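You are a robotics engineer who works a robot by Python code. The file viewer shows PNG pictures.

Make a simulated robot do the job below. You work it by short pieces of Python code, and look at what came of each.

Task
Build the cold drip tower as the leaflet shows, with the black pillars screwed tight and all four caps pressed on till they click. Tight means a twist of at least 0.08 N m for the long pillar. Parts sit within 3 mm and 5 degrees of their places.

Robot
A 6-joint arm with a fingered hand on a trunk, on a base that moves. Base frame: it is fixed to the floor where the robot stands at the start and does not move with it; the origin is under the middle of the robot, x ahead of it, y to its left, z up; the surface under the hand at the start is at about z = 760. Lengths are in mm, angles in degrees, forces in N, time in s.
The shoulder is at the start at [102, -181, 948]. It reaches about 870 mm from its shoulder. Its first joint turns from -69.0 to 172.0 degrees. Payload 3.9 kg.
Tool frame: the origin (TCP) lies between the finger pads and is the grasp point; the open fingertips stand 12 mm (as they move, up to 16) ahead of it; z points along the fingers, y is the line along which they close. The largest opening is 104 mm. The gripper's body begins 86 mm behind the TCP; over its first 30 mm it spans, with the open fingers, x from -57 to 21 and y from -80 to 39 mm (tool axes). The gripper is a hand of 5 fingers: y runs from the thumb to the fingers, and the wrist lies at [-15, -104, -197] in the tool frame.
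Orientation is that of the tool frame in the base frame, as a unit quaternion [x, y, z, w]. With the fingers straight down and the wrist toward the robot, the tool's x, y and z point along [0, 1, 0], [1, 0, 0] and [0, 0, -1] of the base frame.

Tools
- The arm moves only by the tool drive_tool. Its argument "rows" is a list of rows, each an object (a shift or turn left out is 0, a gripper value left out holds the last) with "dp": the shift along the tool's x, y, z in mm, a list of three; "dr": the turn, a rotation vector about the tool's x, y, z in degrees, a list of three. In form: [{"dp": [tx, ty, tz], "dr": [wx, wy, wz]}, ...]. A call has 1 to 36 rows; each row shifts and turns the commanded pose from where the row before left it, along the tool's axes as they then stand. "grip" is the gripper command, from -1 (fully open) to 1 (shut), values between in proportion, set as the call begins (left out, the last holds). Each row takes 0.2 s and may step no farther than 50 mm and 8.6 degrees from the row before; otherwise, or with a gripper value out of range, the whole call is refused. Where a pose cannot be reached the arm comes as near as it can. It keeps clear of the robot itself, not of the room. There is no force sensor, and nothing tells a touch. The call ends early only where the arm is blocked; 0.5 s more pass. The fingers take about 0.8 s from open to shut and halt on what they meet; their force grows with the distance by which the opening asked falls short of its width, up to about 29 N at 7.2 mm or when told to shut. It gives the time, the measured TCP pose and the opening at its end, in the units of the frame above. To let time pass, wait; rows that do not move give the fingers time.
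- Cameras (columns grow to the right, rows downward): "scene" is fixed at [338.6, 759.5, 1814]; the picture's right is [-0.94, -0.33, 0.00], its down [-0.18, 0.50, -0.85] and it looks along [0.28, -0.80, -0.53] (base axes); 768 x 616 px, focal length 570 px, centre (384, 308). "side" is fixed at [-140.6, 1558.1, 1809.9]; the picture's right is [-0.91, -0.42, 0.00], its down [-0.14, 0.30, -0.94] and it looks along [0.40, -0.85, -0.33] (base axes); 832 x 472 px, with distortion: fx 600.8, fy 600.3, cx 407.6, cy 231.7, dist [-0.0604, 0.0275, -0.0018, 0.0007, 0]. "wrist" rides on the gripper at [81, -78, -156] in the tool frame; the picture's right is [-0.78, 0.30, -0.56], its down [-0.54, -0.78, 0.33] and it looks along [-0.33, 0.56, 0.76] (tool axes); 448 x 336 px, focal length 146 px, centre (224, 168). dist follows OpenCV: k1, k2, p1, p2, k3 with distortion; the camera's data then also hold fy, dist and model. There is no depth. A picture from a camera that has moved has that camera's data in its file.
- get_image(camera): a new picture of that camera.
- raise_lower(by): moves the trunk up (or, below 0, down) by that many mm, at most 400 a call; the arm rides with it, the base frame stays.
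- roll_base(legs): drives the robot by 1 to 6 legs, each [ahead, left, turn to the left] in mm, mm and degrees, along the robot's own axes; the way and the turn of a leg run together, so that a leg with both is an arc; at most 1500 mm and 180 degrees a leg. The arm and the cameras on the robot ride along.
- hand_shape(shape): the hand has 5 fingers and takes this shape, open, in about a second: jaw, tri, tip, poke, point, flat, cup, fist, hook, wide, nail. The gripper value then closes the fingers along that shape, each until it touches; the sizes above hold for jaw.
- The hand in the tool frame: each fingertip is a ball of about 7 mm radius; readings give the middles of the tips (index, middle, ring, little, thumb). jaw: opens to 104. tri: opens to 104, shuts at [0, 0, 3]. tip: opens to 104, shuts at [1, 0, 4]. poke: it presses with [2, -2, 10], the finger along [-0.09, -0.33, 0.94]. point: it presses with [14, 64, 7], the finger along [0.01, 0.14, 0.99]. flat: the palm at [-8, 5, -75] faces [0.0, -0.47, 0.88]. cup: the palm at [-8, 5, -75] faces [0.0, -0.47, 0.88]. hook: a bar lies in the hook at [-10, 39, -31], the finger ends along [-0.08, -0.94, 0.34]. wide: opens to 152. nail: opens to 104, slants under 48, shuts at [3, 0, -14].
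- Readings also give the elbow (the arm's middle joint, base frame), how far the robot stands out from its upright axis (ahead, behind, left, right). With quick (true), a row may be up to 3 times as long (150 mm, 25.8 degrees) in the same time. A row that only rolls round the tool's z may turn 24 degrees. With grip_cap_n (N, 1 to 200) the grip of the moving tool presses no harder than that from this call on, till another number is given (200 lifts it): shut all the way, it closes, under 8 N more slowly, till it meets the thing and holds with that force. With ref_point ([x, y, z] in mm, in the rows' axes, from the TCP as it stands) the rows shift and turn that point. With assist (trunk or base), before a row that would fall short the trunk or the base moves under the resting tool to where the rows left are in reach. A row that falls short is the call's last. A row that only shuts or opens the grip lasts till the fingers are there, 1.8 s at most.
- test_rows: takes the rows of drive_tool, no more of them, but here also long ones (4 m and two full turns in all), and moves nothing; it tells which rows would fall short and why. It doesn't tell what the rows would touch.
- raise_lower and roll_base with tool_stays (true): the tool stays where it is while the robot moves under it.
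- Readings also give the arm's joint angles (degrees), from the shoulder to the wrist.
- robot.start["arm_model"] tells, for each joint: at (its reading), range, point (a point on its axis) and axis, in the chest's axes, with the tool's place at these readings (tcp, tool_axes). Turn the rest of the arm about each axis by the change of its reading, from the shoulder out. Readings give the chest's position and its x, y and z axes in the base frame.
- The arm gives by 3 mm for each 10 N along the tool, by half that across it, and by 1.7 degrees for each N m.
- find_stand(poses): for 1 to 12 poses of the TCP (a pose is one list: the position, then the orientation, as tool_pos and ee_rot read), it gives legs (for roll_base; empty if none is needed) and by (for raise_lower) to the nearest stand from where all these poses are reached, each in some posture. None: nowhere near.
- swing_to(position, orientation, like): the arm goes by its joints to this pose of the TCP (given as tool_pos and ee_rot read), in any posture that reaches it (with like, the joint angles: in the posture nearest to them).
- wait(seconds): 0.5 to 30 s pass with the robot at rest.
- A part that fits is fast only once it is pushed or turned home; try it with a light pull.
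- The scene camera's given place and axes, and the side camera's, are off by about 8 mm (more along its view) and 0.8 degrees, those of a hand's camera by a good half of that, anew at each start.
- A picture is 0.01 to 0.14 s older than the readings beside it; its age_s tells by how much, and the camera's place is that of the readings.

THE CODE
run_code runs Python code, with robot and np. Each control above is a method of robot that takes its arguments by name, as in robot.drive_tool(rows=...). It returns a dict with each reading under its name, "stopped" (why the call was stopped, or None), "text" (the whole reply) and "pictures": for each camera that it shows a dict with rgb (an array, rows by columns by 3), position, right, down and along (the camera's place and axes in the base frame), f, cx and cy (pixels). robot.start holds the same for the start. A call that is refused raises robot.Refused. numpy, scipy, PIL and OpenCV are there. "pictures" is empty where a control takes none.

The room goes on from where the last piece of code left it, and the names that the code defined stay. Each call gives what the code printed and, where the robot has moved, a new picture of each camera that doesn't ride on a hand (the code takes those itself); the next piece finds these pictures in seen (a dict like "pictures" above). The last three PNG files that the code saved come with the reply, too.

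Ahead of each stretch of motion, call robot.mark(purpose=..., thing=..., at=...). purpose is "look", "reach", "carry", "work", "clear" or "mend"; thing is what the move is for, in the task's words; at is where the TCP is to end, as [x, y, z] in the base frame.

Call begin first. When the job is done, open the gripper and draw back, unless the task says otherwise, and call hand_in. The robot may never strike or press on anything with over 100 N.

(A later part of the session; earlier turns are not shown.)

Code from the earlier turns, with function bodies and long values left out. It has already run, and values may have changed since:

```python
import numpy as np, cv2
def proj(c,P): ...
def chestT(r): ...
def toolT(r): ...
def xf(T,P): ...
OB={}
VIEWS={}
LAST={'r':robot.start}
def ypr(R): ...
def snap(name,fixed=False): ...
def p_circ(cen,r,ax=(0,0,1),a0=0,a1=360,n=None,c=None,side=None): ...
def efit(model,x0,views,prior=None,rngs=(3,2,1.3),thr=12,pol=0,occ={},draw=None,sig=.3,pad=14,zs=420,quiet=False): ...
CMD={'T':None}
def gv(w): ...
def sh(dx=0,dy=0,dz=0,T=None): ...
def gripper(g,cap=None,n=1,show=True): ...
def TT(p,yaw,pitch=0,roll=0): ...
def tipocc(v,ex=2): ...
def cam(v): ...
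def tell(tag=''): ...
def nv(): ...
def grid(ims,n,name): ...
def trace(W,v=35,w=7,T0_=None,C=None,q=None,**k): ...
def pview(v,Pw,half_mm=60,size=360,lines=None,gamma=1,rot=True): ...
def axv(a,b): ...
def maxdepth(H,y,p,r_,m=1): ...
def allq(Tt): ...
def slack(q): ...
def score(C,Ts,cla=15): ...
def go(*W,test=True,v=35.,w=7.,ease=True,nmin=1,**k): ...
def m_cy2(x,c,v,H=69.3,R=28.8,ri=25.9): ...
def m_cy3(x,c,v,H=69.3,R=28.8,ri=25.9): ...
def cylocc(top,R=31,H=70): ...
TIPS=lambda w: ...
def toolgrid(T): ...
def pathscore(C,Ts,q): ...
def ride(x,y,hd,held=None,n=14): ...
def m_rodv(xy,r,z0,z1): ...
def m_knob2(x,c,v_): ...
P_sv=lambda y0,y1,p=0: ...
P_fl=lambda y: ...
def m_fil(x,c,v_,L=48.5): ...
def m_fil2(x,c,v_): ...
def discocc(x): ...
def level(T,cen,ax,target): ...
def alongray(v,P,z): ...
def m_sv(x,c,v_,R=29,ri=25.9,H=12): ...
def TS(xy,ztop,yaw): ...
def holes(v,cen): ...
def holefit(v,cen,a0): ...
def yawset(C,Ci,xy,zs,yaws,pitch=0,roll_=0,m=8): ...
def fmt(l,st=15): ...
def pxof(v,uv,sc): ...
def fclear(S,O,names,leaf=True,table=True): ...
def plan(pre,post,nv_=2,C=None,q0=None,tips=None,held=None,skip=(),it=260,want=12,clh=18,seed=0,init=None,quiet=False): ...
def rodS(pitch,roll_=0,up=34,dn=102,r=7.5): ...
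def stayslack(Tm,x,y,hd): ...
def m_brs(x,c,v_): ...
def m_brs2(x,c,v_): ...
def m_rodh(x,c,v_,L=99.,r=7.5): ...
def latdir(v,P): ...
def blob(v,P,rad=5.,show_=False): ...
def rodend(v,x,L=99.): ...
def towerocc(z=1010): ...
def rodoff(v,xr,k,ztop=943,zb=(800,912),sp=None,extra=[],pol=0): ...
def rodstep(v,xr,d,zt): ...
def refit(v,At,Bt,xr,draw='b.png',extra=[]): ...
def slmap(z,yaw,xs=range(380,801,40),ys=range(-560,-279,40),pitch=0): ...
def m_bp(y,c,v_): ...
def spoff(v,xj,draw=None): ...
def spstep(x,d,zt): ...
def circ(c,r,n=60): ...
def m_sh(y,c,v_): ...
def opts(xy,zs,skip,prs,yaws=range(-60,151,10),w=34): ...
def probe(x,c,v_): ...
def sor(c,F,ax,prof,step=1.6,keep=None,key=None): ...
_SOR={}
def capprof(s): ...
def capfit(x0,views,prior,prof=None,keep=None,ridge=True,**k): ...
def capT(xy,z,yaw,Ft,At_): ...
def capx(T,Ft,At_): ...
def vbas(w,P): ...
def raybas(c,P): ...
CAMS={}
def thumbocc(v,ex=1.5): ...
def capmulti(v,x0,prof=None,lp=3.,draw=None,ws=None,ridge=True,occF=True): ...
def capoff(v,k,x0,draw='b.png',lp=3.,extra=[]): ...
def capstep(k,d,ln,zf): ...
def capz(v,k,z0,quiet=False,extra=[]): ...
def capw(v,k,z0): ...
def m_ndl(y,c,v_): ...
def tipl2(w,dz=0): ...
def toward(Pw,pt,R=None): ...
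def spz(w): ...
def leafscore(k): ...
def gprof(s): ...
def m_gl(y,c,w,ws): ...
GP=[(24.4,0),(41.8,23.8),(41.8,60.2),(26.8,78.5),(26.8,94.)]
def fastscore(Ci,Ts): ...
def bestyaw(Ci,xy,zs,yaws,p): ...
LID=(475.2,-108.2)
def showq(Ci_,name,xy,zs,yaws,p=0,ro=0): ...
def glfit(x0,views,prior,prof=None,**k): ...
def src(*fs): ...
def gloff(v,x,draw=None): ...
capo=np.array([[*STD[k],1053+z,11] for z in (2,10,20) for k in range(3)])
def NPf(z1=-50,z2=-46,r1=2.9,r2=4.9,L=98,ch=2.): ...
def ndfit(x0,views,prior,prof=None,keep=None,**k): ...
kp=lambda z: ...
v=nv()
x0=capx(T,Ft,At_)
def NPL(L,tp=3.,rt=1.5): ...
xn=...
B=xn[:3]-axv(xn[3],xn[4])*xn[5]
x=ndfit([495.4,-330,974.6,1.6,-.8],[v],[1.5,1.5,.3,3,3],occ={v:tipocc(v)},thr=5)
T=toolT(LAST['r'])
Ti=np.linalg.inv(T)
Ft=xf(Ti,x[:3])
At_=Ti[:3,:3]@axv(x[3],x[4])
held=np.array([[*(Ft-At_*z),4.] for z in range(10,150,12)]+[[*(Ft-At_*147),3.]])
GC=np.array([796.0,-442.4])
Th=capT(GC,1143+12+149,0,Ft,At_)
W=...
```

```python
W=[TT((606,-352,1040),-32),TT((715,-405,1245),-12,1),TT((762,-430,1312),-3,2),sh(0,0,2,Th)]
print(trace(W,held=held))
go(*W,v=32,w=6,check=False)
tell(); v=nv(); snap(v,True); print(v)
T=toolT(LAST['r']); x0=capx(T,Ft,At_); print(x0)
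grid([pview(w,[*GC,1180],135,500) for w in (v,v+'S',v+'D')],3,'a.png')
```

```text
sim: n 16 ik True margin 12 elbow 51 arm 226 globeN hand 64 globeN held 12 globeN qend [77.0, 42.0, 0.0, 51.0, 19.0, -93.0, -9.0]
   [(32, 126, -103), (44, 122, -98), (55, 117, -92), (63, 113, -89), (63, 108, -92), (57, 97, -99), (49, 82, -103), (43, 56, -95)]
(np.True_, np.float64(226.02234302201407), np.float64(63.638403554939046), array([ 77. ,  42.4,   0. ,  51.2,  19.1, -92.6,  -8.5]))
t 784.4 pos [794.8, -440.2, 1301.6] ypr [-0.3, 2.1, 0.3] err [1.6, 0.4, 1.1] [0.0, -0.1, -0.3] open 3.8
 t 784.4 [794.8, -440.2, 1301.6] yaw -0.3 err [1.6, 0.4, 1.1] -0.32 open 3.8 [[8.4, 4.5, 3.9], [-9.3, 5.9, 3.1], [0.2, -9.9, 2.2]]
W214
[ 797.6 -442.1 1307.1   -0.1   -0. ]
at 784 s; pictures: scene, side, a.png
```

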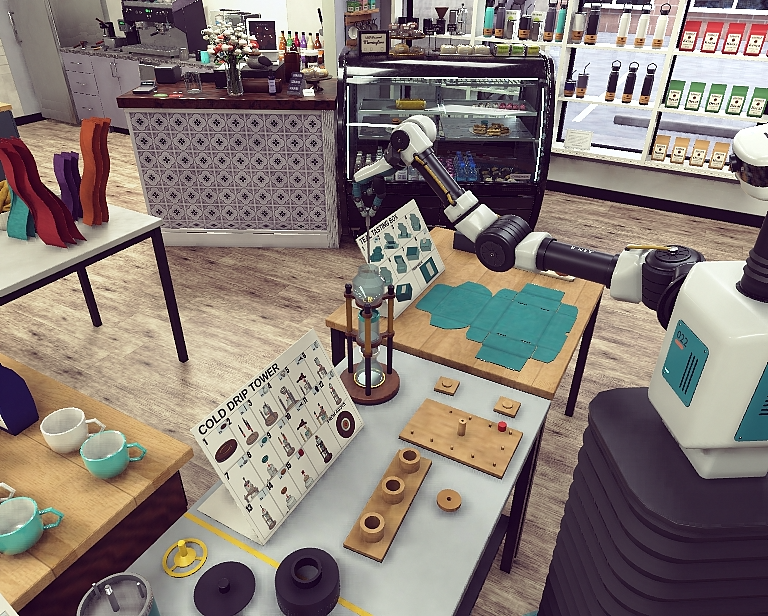

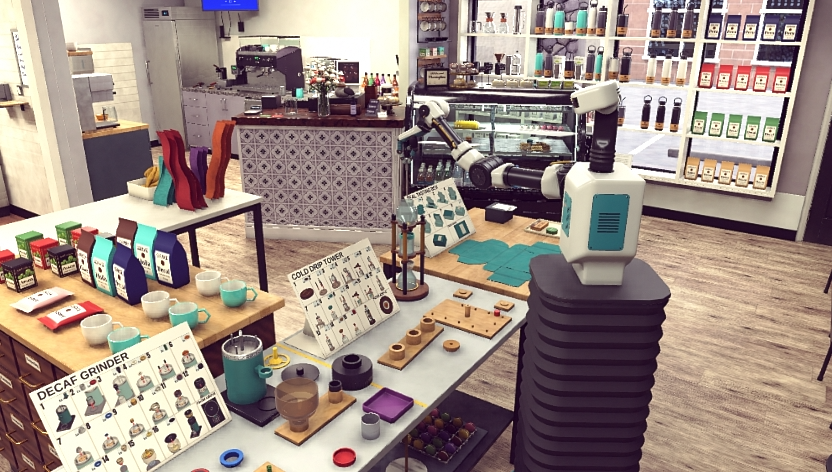

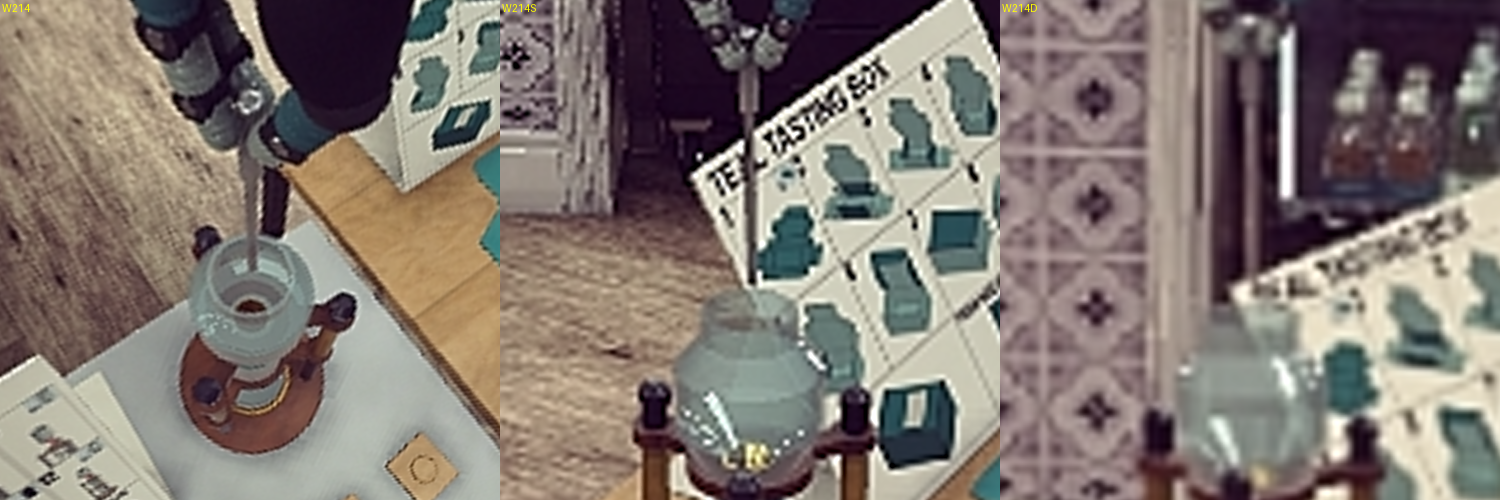

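```python
def ndoff(v,x0,keep=None,draw='b.png',gz=1049.):
    ws=[v,v+'S',v+'D']; T=VIEWS[v][1]['T']
    oc={w:tipocc(v) for w in ws}
    xw=ndfit(x0,[v],[1.5,1.5,.3,2,2],occ=oc,thr=5,keep=keep)
    xa=ndfit(xw,ws,[1.5,1.5,.5,2,2],occ=oc,thr=5,keep=keep,draw=draw)
    for w in ws:
        g=glfit([*GC,gz,0,0],[w],[3,3,.3,.2,.2],occ={w:np.vstack([tipocc(v),capo])},quiet=True)
        n=ndfit(xw,[w],[2,2,.3,2,2],occ=oc,thr=5,keep=keep,quiet=True)
        u,t=raybas(CAMS[w],np.r_[GC,1140]); f=np.cross([0,0,1.],u); B=n[:3]-axv(n[3],n[4])*149
        print('  ',w,'u %.0f'%np.degrees(np.arctan2(u[1],u[0])),'globe',g[:2].round(1),'lat top %.1f tip %.1f'%((n[:3]-g[:3])@u,(B-g[:3])@u),('fwd top %.1f tip %.1f'%((n[:3]-g[:3])@f,(B-g[:3])@f)+' dxy top %s tip %s'%((n[:2]-g[:2]).round(1),(B[:2]-g[:2]).round(1))) if w==v else '')
    return xw,xa
xw,xa=ndoff(v,x0)
grid([pview(v,[*GC,1100],45,600)],1,'a.png')
```

```text
[796.19, -443.16, 1307.11, 0.98, -0.37] sd [0.47, 0.45, 0.45, 0.33, 0.32] {'W214': (81, 0.27)}
[796.71, -442.65, 1307.51, 0.42, 0.63] sd [0.32, 0.45, 0.46, 0.21, 0.33] {'W214': (82, 0.21), 'W214S': (127, 0.2), 'W214D': (134, 0.13)}
   W214 u -134 globe [ 793.7 -441.2] lat top -0.2 tip 0.8 fwd top 3.1 tip 0.5 dxy top [ 2.4 -2. ] tip [-0.2 -0.9]
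   W214S u -159 globe [ 795.5 -434.7] lat top 1.2 tip 3.5 
   W214D u -155 globe [ 793.1 -437.7] lat top 1.1 tip -7.2
at 784 s; pictures: b.png, a.png
```

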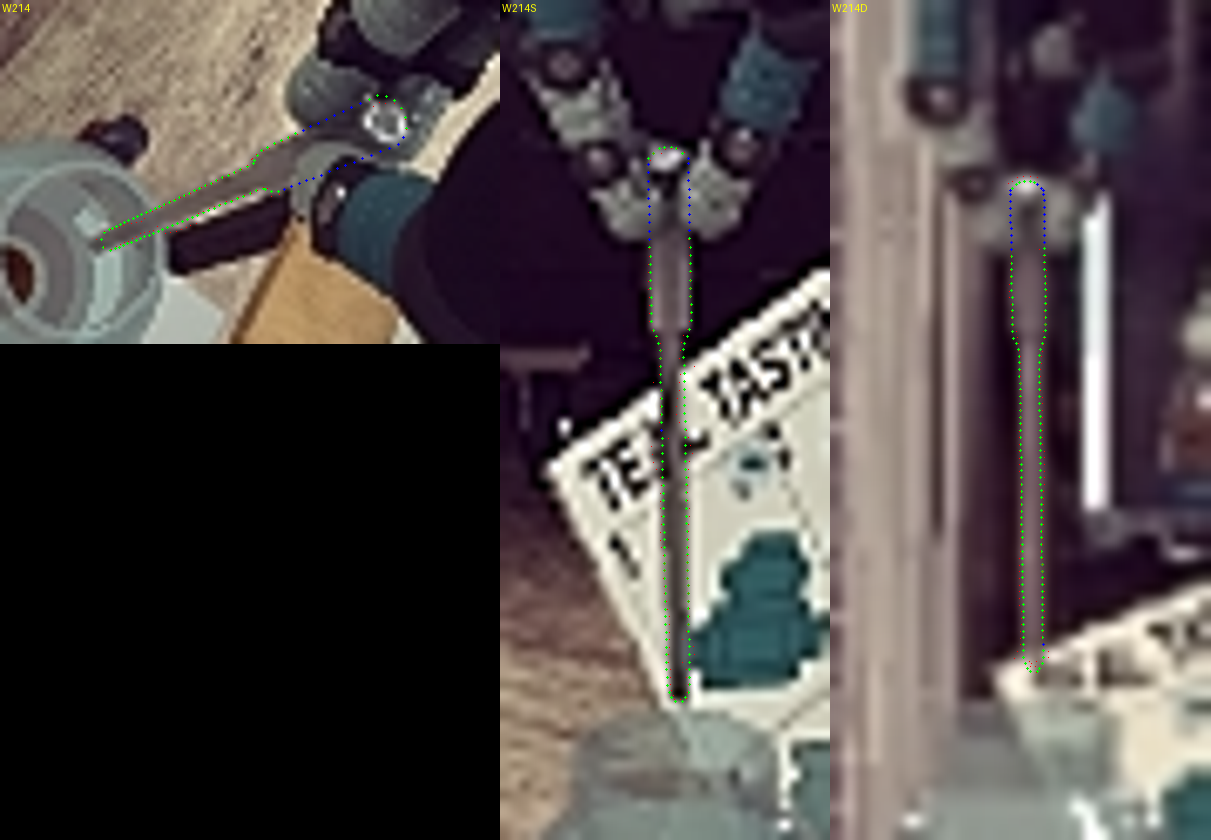

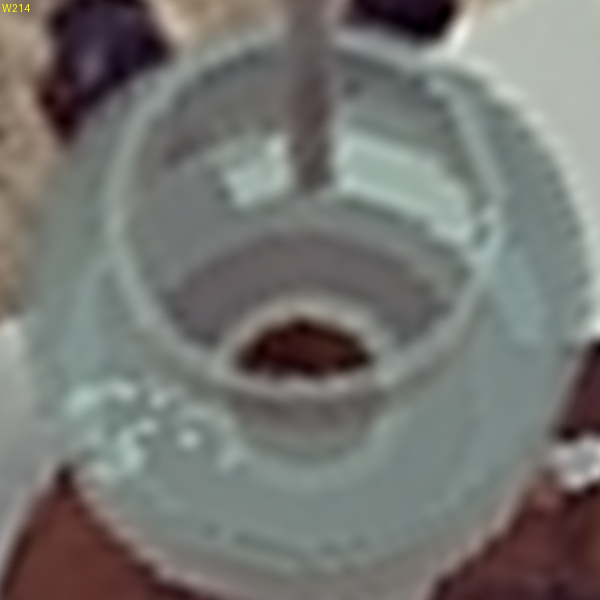

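```python
go(sh(0,0.6,-94),v=18,check=False)
tell(); v=nv(); snap(v,True); print(v)
T=toolT(LAST['r']); x0=capx(T,Ft,At_); print(x0)
grid([pview(w,[*GC,1120],100,500) for w in (v,v+'S',v+'D')]+[pview(w,[*GC,1062],35,500) for w in (v,v+'S',v+'D')],3,'a.png')
```

```text
t 786.3 pos [794.4, -440.2, 1207.0] ypr [-0.3, 2.1, 0.3] err [1.2, -0.2, 0.5] [0.0, -0.1, -0.3] open 3.8
 t 786.3 [794.4, -440.2, 1207.0] yaw -0.3 err [1.2, -0.2, 0.5] -0.32 open 3.8 [[8.4, 4.5, 3.9], [-9.3, 5.9, 3.1], [0.2, -9.9, 2.2]]
W215
[ 797.2 -442.1 1212.5   -0.1   -0. ]
at 786 s; pictures: scene, side, a.png
```

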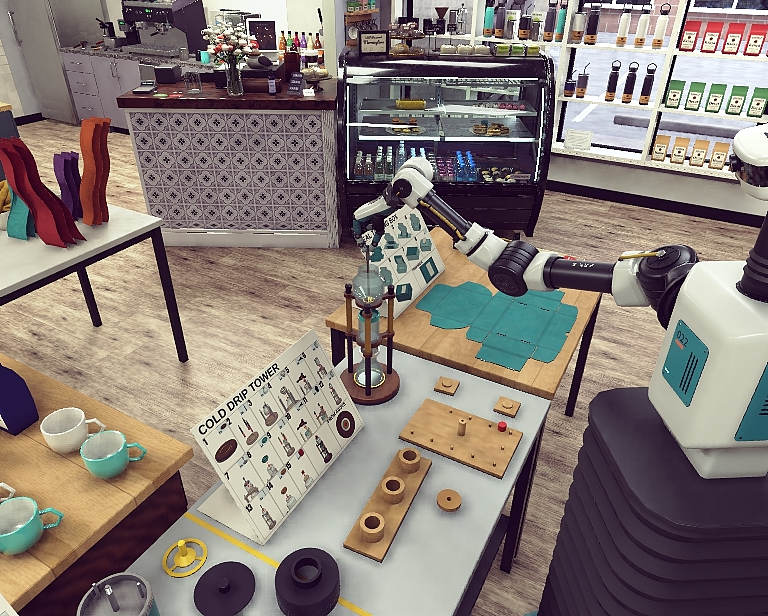

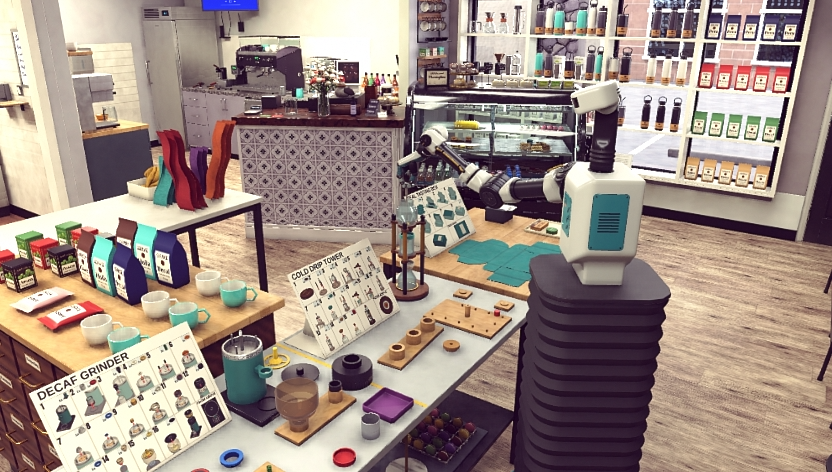

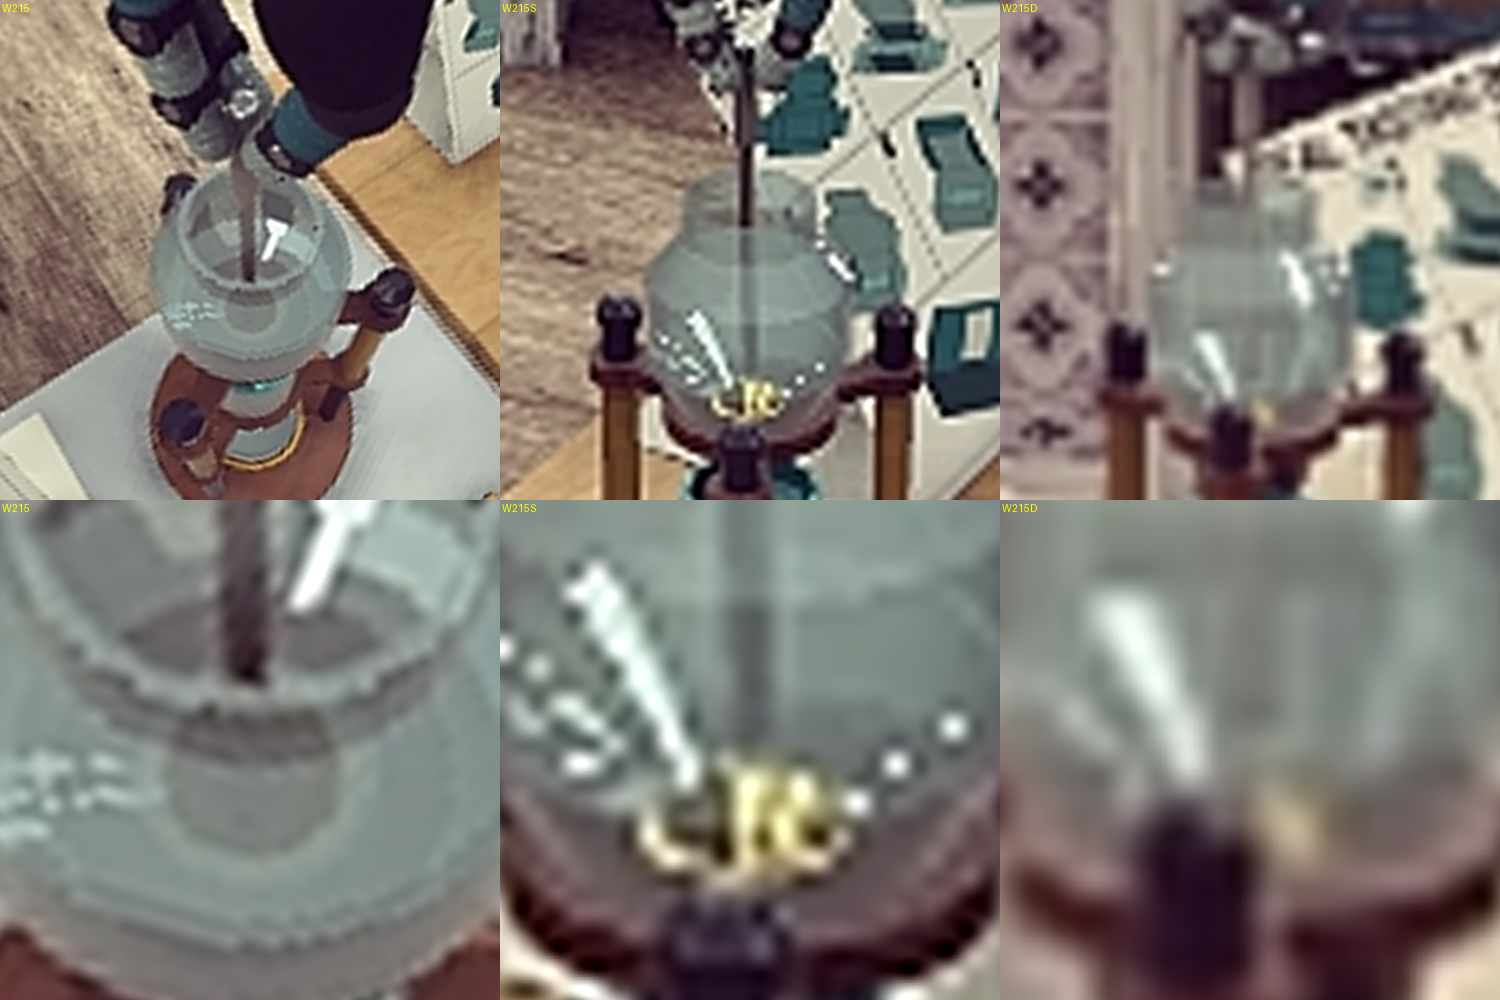

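```python
def ndoff(v,x0,zk=-88,draw='b.png',gz=1048.7):
    ws=[v,v+'S',v+'D']; oc={w:tipocc(v) for w in ws}; keep=lambda z:z>zk
    g={}
    xg=glfit([*GC,gz,0,0],ws,[3,3,2,.2,.2],occ={w:np.vstack([tipocc(v),capo]) for w in ws},quiet=True)
    for w in ws:
        _SOR.clear(); F=xg[:3]
        def m(y,c,w_):
            CAMS[w_]=c; u,t=raybas(c,F); Fq=F+u*y[0]+t*y[1]; return [sor(c,Fq,[0,0,1.],GP,step=3.,key=w_),p_circ(Fq+[0,0,GP[-1][1]],GP[-1][0],[0,0,1.],c=c,side='near',a1=80,n=16)]
        y=efit(m,[0,0],[w],prior=[3,3],thr=6,occ={w:np.vstack([tipocc(v),capo])},quiet=True); u,t=raybas(CAMS[w],F); g[w]=F+u*y[0]+t*y[1]
    print('  globe',xg[:3].round(1),{w:g[w].round(1).tolist() for w in ws})
    xa=ndfit(x0,ws,[1.5,1.5,.5,1.5,1.5],occ=oc,thr=5,keep=keep,draw=draw)
    for w in ws:
        n=ndfit(xa,[w],[1.5,1.5,.3,1,1],occ=oc,thr=5,keep=keep,quiet=True)
        u,t=raybas(CAMS[w],np.r_[GC,1140]); f=np.cross([0,0,1.],u); B=n[:3]-axv(n[3],n[4])*149
        print('  ',w,'u %.0f'%np.degrees(np.arctan2(u[1],u[0])),'lat top %.1f tip %.1f'%((n[:3]-g[w])@u,(B-g[w])@u),('dxy top %s tip %s'%((n[:2]-g[w][:2]).round(1),(B[:2]-g[w][:2]).round(1))) if w==v else '')
    return xa
xa=ndoff(v,x0)
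```

```text
globe [ 795.9 -442.6 1048.7] {'W215': [796.0, -442.8, 1048.7], 'W215S': [796.3, -442.2, 1048.2], 'W215D': [795.1, -442.3, 1046.9]}
[797.19, -442.29, 1214.08, -0.16, 0.08] sd [0.53, 0.78, 0.85, 0.59, 0.75] {'W215': (39, 0.13), 'W215S': (66, 0.16), 'W215D': (70, 0.37)}
   W215 u -135 lat top -1.2 tip -1.4 dxy top [1.2 0.5] tip [1.6 0.4]
   W215S u -159 lat top -0.9 tip -1.3 
   W215D u -155 lat top -2.7 tip 1.8
at 786 s; pictures: b.png
```

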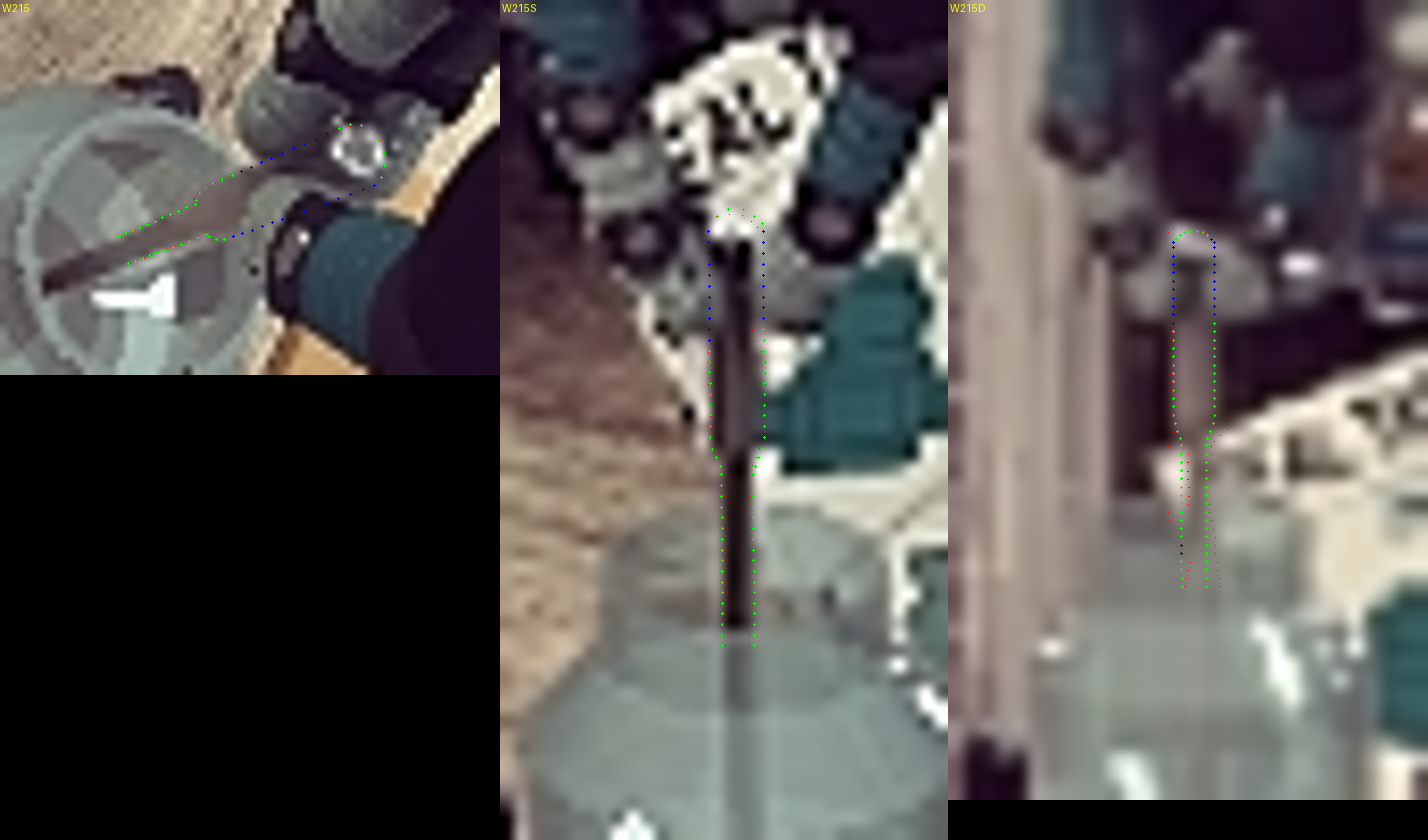

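```python
vref=v
go(sh(-1.2,-0.4,-8),sh(-1.2,-0.4,-31),v=8,check=False)
tell(); v=nv(); snap(v,True); print(v)
def topcmp(vs,name='a.png'):
    ims=[]
    for w in vs:
        T=VIEWS[w][1]['T']; ims.append(pview(w,xf(T,Ft+[0,0,18]),28,480,lines=[np.array([xf(T,Ft+[4*np.cos(a),4*np.sin(a),0]) for a in np.linspace(0,6.3,20)])]))
    ims+= [pview(vs[-1]+s,[*GC,1100],100,480) for s in 'SD']
    grid(ims,len(ims) if len(ims)<4 else 2,name)
topcmp([vref,v])
T=toolT(LAST['r']); x0=capx(T,Ft,At_); print(x0)
```

```text
t 787.9 pos [793.3, -440.1, 1175.0] ypr [-0.3, 2.1, 0.3] err [1.3, 0.3, -0.5] [0.0, -0.1, -0.3] open 3.8
 t 787.9 [793.3, -440.1, 1175.0] yaw -0.3 err [1.3, 0.3, -0.5] -0.32 open 3.8 [[8.4, 4.5, 3.9], [-9.3, 5.9, 3.1], [0.2, -9.9, 2.2]]
W216
[ 796.1 -442.  1180.5   -0.1   -0. ]
at 788 s; pictures: scene, side, a.png
```

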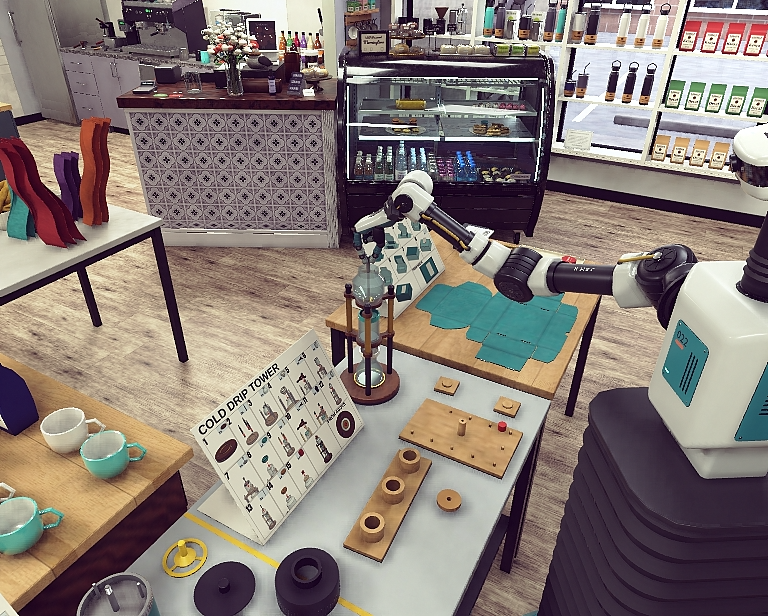

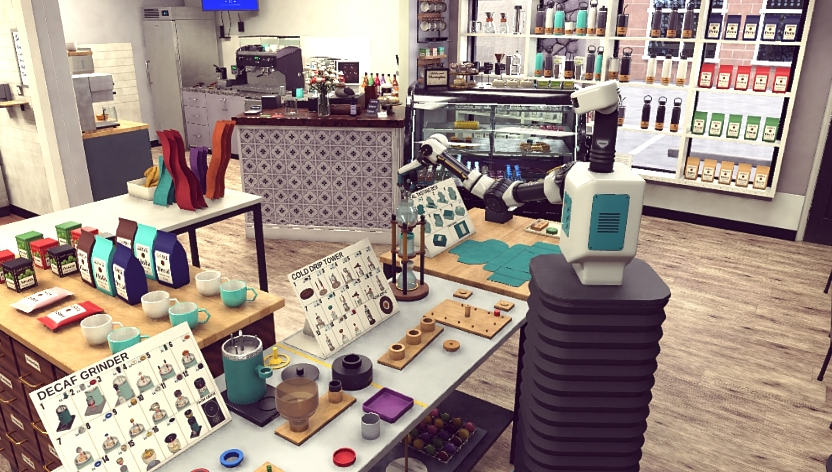

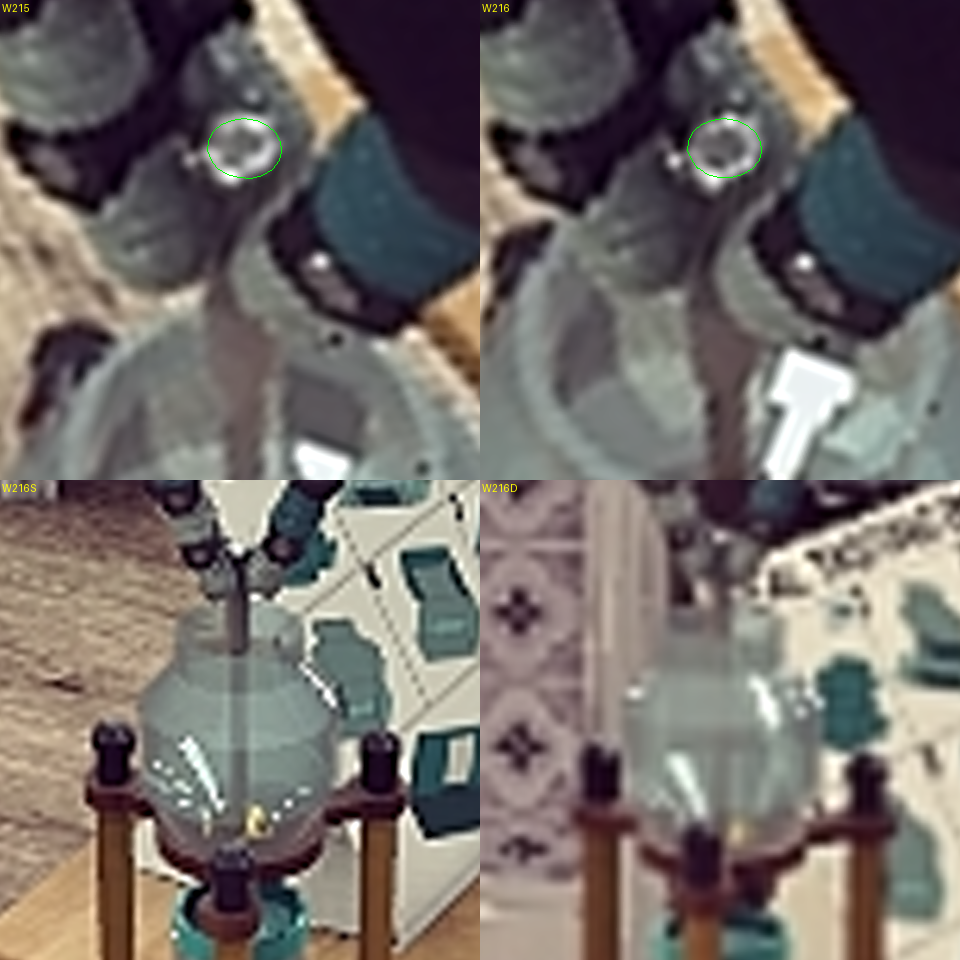

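```python
go(sh(0,0,-9),v=4,check=False)
tell(); v=nv(); snap(v,True); print(v)
topcmp([vref,v])
T=toolT(LAST['r']); x0=capx(T,Ft,At_); print(x0)
```

```text
t 789.0 pos [794.0, -440.2, 1166.8] ypr [-0.3, 2.1, 0.3] err [2.0, 0.2, 0.3] [0.0, -0.1, -0.3] open 3.8
 t 789.0 [794.0, -440.2, 1166.8] yaw -0.3 err [2.0, 0.2, 0.3] -0.32 open 3.8 [[8.4, 4.5, 3.9], [-9.3, 5.9, 3.1], [0.2, -9.9, 2.2]]
W217
[ 796.8 -442.1 1172.3   -0.1   -0. ]
at 789 s; pictures: scene, side, a.png
```

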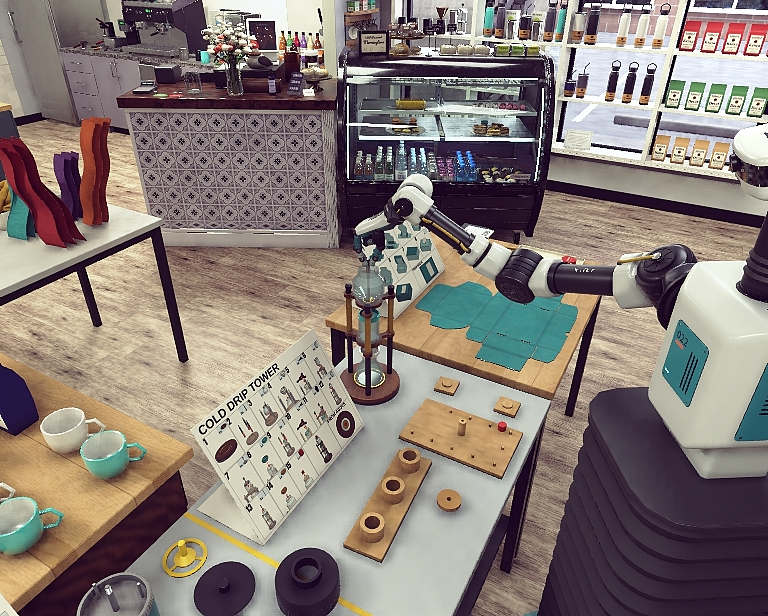

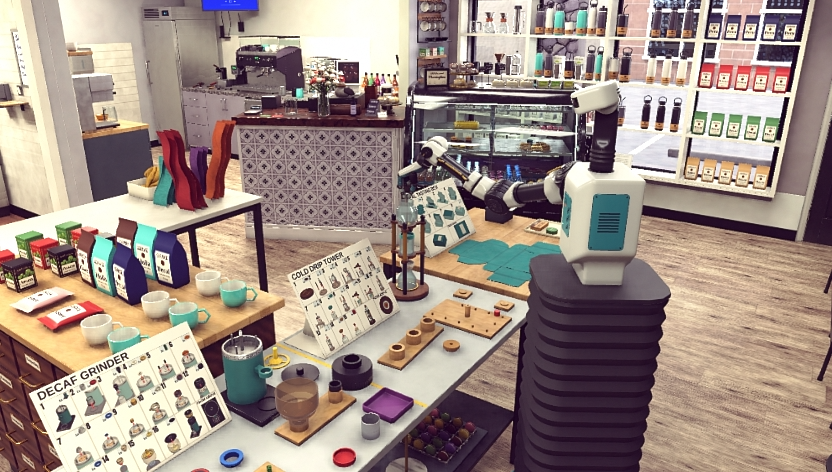

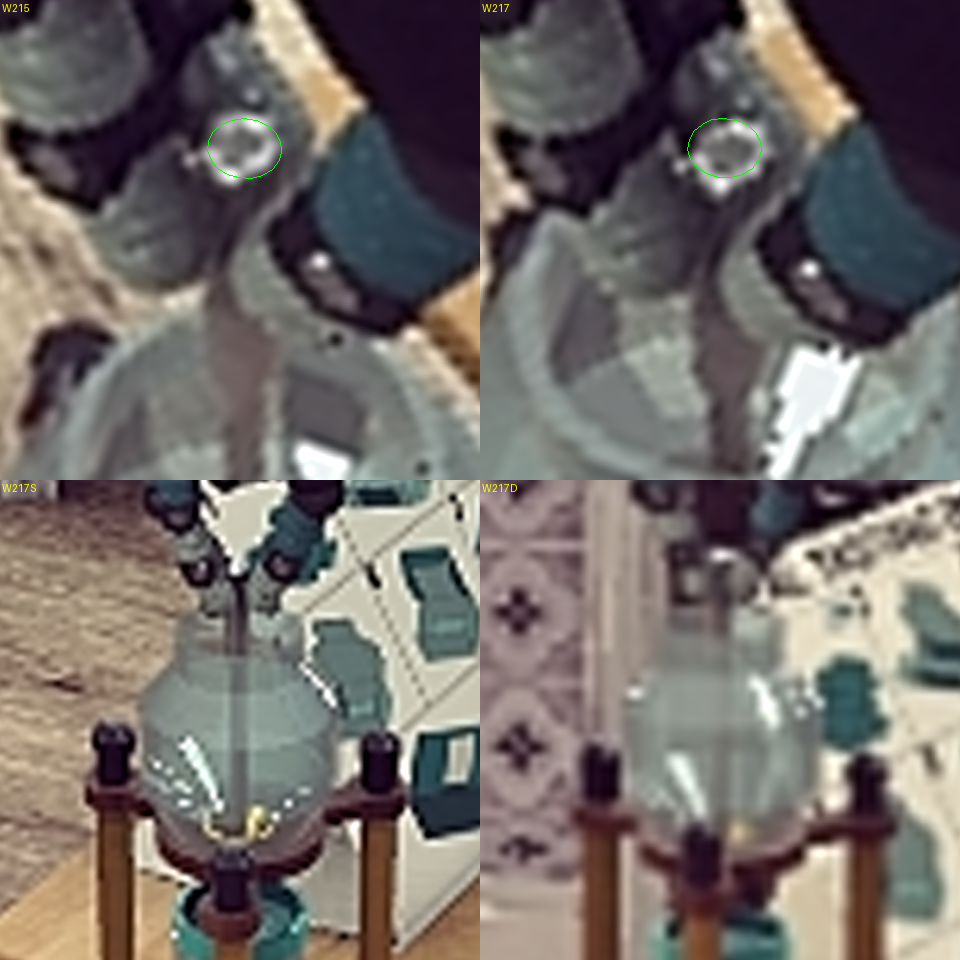

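```python
go(sh(0,0,-5),v=3,check=False)
tell(); v=nv(); snap(v,True); print(v)
topcmp([vref,v])
T=toolT(LAST['r']); x0=capx(T,Ft,At_); print(x0)
```

```text
t 789.9 pos [793.5, -439.6, 1166.4] ypr [-0.2, 2.1, 0.3] err [1.5, 0.8, 4.9] [0.0, -0.1, -0.2] open 4.1
 t 789.9 [793.5, -439.6, 1166.4] yaw -0.2 err [1.5, 0.8, 4.9] -0.16 open 4.1 [[8.4, 4.5, 3.9], [-9.3, 5.9, 3.1], [0.2, -9.9, 2.2]]
W218
[ 796.3 -441.4 1171.9   -0.1   -0. ]
at 790 s; pictures: scene, side, a.png
```

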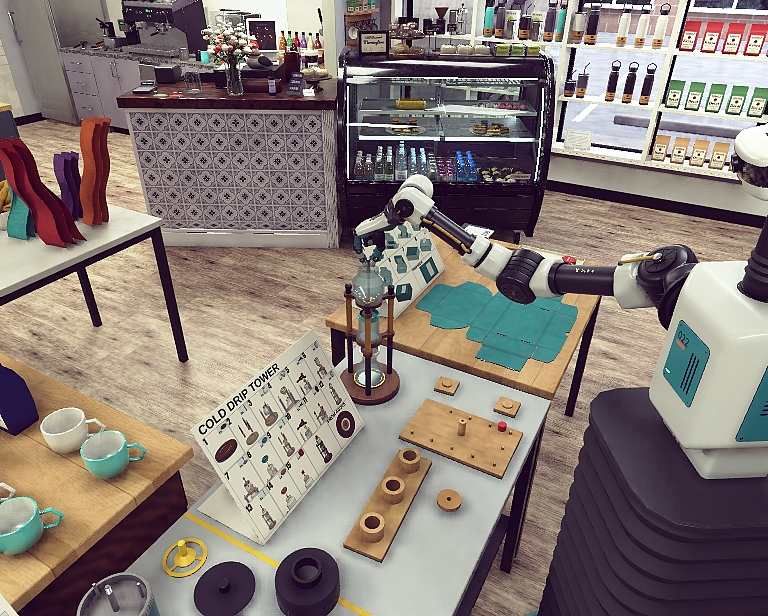

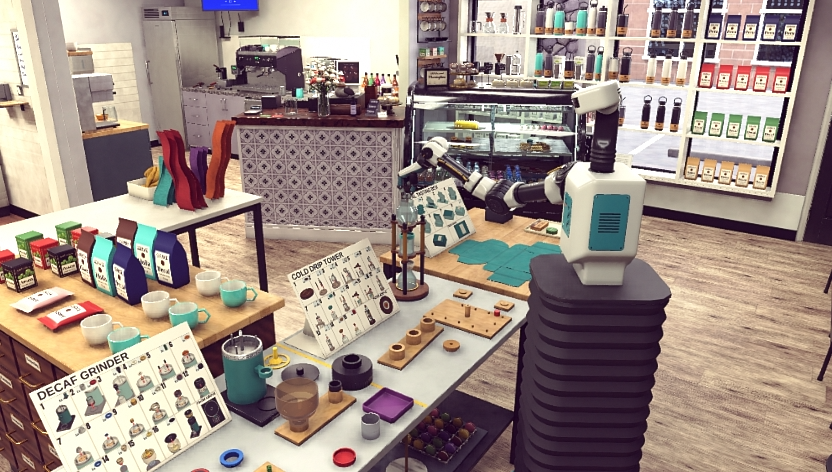

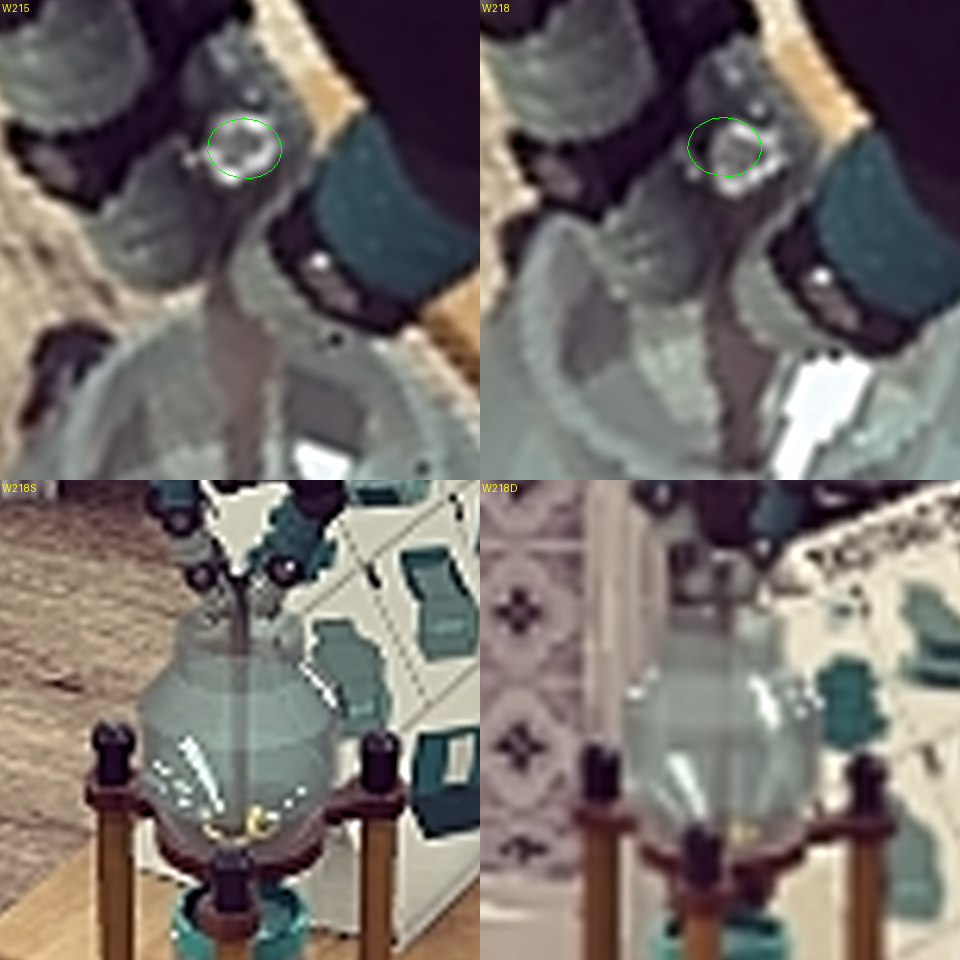

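```python
robot.mark(purpose='clear',thing='needle',at=[793,-440,1195])
go(sh(0,0,4.6),v=5,check=False)
gripper(gv(20))
tell(); v=nv(); snap(v,True); print(v)
topcmp([vref,v])
```

```text
t 790.4 pos [792.7, -440.9, 1166.2] ypr [-0.2, 2.1, 0.3] err [0.7, -0.5, 0.1] [0.0, -0.1, -0.2] open 4.0
t 791.7 pos [793.5, -439.9, 1165.5] ypr [-0.2, 2.1, 0.3] err [1.5, 0.5, -0.6] [0.0, -0.1, -0.2] open 19.9
 t 791.7 [793.5, -439.9, 1165.5] yaw -0.2 err [1.5, 0.5, -0.6] -0.16 open 19.9 [[8.0, 16.7, 3.8], [-8.9, 17.4, 3.5], [0.1, -17.6, 2.4]]
W219
at 792 s; pictures: scene, side, a.png
```

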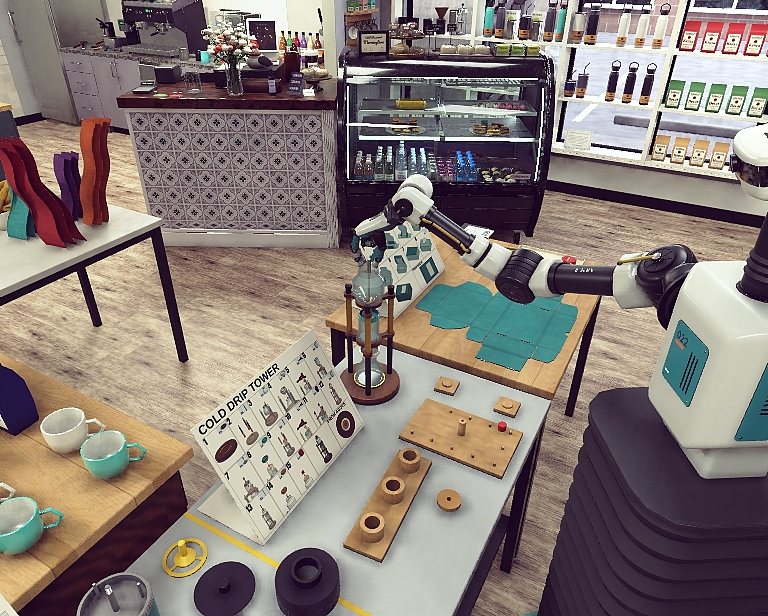

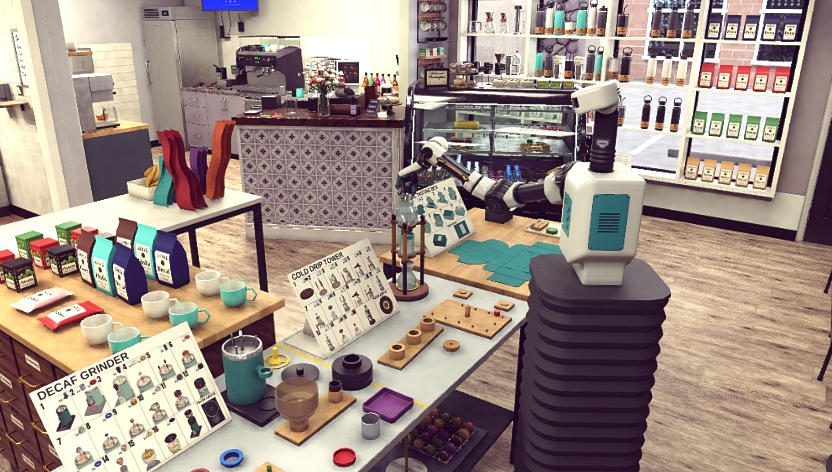

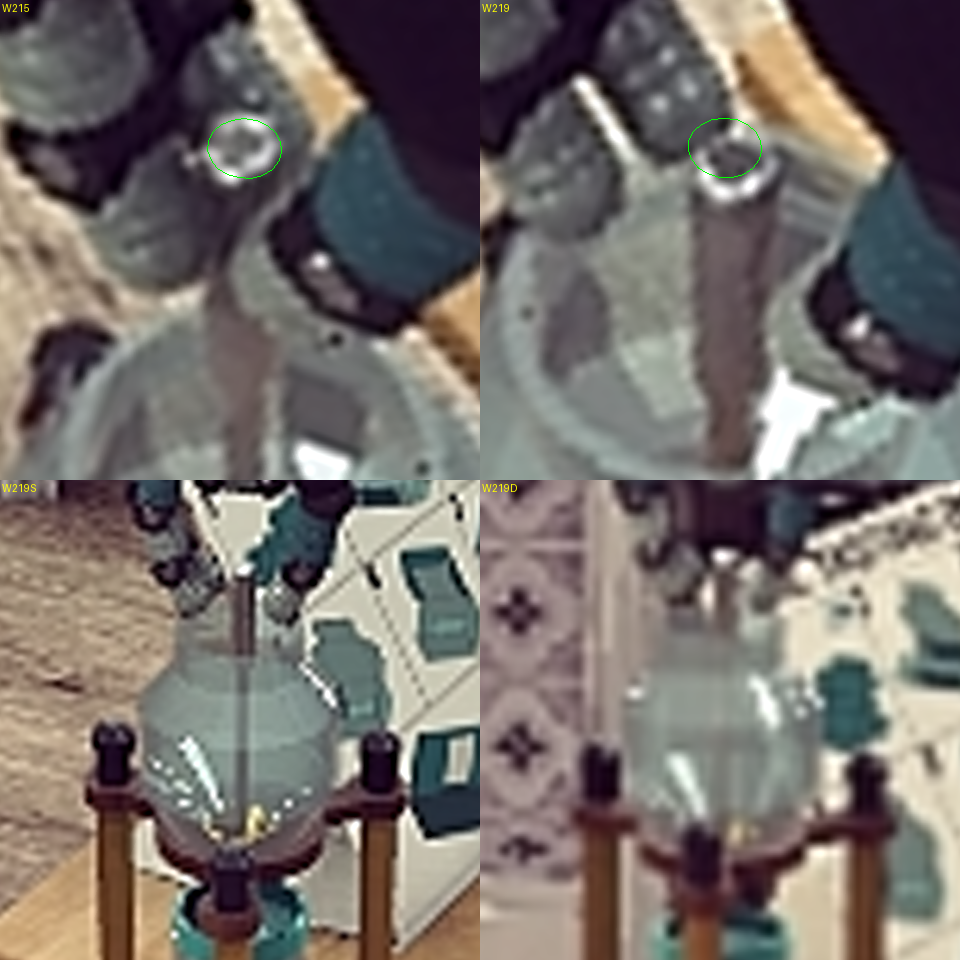

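```python
v=nv(); snap(v,True); print(v)
topcmp(['W219',v],'b.png')
def bestviews(P,n=6,hh=15):
    cands=[]
    for k in VIEWS:
        if VIEWS[k][0]=='W':
            try:
                c=cam(k); uv=proj(c,np.array([P+[0,0,hh],P-[0,0,hh]]))
                if ((uv[:,0]>12)&(uv[:,0]<436)&(uv[:,1]>12)&(uv[:,1]<324)).all() and (P-c['position'])@np.array(c['along'])>0: cands.append((round(float(np.linalg.norm(uv[0]-uv[1])),1),k))
            except Exception as e: pass
    cands.sort(reverse=True); return cands[:n]
Pl=np.r_[LID,768.]; bv=bestviews(Pl,10); print(bv)
grid([pview(k,Pl,40,360) for _,k in bv[:6]]+[pview(v+'S',Pl,40,360),pview(v+'D',Pl,40,360)],4,'a.png')
C=chestT(LAST['r']); Ci=np.linalg.inv(C)
showq(Ci,'lid',LID,[776,810,860],range(-60,140,10))
```

```text
W220
[(21.5, 'W166'), (20.7, 'W51'), (19.6, 'W49'), (19.4, 'W50'), (16.4, 'W203'), (16.3, 'W204'), (13.7, 'W137'), (13.6, 'W5'), (13.5, 'W6'), (13.5, 'W213')]
   lid yaw -30 [(-13, [-8, -16, 87, -51, -59, 66]), (-15, [-9, -18, 94, -50, -63, 60]), (-18, [-9, -22, 103, -50, -69, 52])]
   lid yaw -20 [(-12, [-10, -15, 90, -45, -54, 55]), (-14, [-11, -17, 97, -44, -59, 49]), (-17, [-10, -20, 106, -44, -66, 41])]
   lid yaw -10 [(-10, [-12, -13, 93, -38, -51, 42]), (-12, [-12, -15, 100, -36, -56, 37]), (-15, [-12, -19, 109, -36, -64, 30])]
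   lid yaw 0 [(-8, [-13, -11, 96, -28, -49, 29]), (-10, [-13, -13, 103, -27, -55, 24]), (-12, [-13, -16, 112, -27, -63, 18])]
   lid yaw 10 [(-5, [-13, -9, 98, -18, -49, 15]), (-7, [-14, -10, 105, -17, -55, 12]), (-9, [-13, -12, 114, -17, -64, 8])]
   lid yaw 20 [(-2, [-13, -6, 100, -7, -50, 2]), (-3, [-14, -7, 107, -7, -56, 1]), (-5, [-13, -8, 116, -7, -66, -1])]
   lid yaw 40 [(3, [-12, 1, 102, 14, -55, -21]), (4, [-13, 1, 109, 13, -61, -20]), (4, [-12, 1, 118, 12, -70, -17])]
   lid yaw 50 [(7, [-11, 4, 102, 23, -59, -32]), (7, [-12, 5, 109, 22, -64, -29]), (8, [-11, 6, 118, 21, -72, -25])]
   lid yaw 60 [(10, [-9, 7, 101, 31, -63, -42]), (11, [-10, 8, 108, 30, -68, -38]), (12, [-10, 10, 117, 30, -75, -33])]
   lid yaw 70 [(12, [-7, 10, 99, 37, -67, -51]), (13, [-8, 11, 106, 37, -72, -47]), (15, [-8, 13, 115, 37, -78, -41])]
   lid yaw 80 [(14, [-4, 11, 97, 43, -73, -60]), (15, [-5, 13, 104, 43, -77, -56]), (17, [-5, 15, 113, 44, -83, -49])]
   lid yaw 90 [(15, [-1, 12, 94, 46, -79, -69]), (16, [-2, 13, 101, 47, -83, -65]), (18, [-2, 16, 110, 49, -88, -58])]
   lid yaw 100 [(15, [2, 12, 90, 48, -85, -78]), (16, [1, 13, 98, 49, -89, -73]), (18, [1, 16, 107, 52, -94, -66])]
   lid yaw 110 [(14, [6, 11, 87, 48, -91, -87]), (15, [5, 13, 94, 50, -95, -82]), (14, [5, 15, 103, 53, -100, -75])]
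   lid yaw 120 [(13, [9, 10, 82, 47, -97, -96]), (13, [8, 12, 90, 49, -101, -91]), (8, [8, 14, 100, 53, -107, -83])]
   lid yaw 130 [(11, [13, 9, 78, 44, -102, -105]), (7, [11, 10, 86, 46, -107, -100]), (1, [11, 12, 96, 51, -113, -92])]
at 792 s; pictures: b.png, a.png
```

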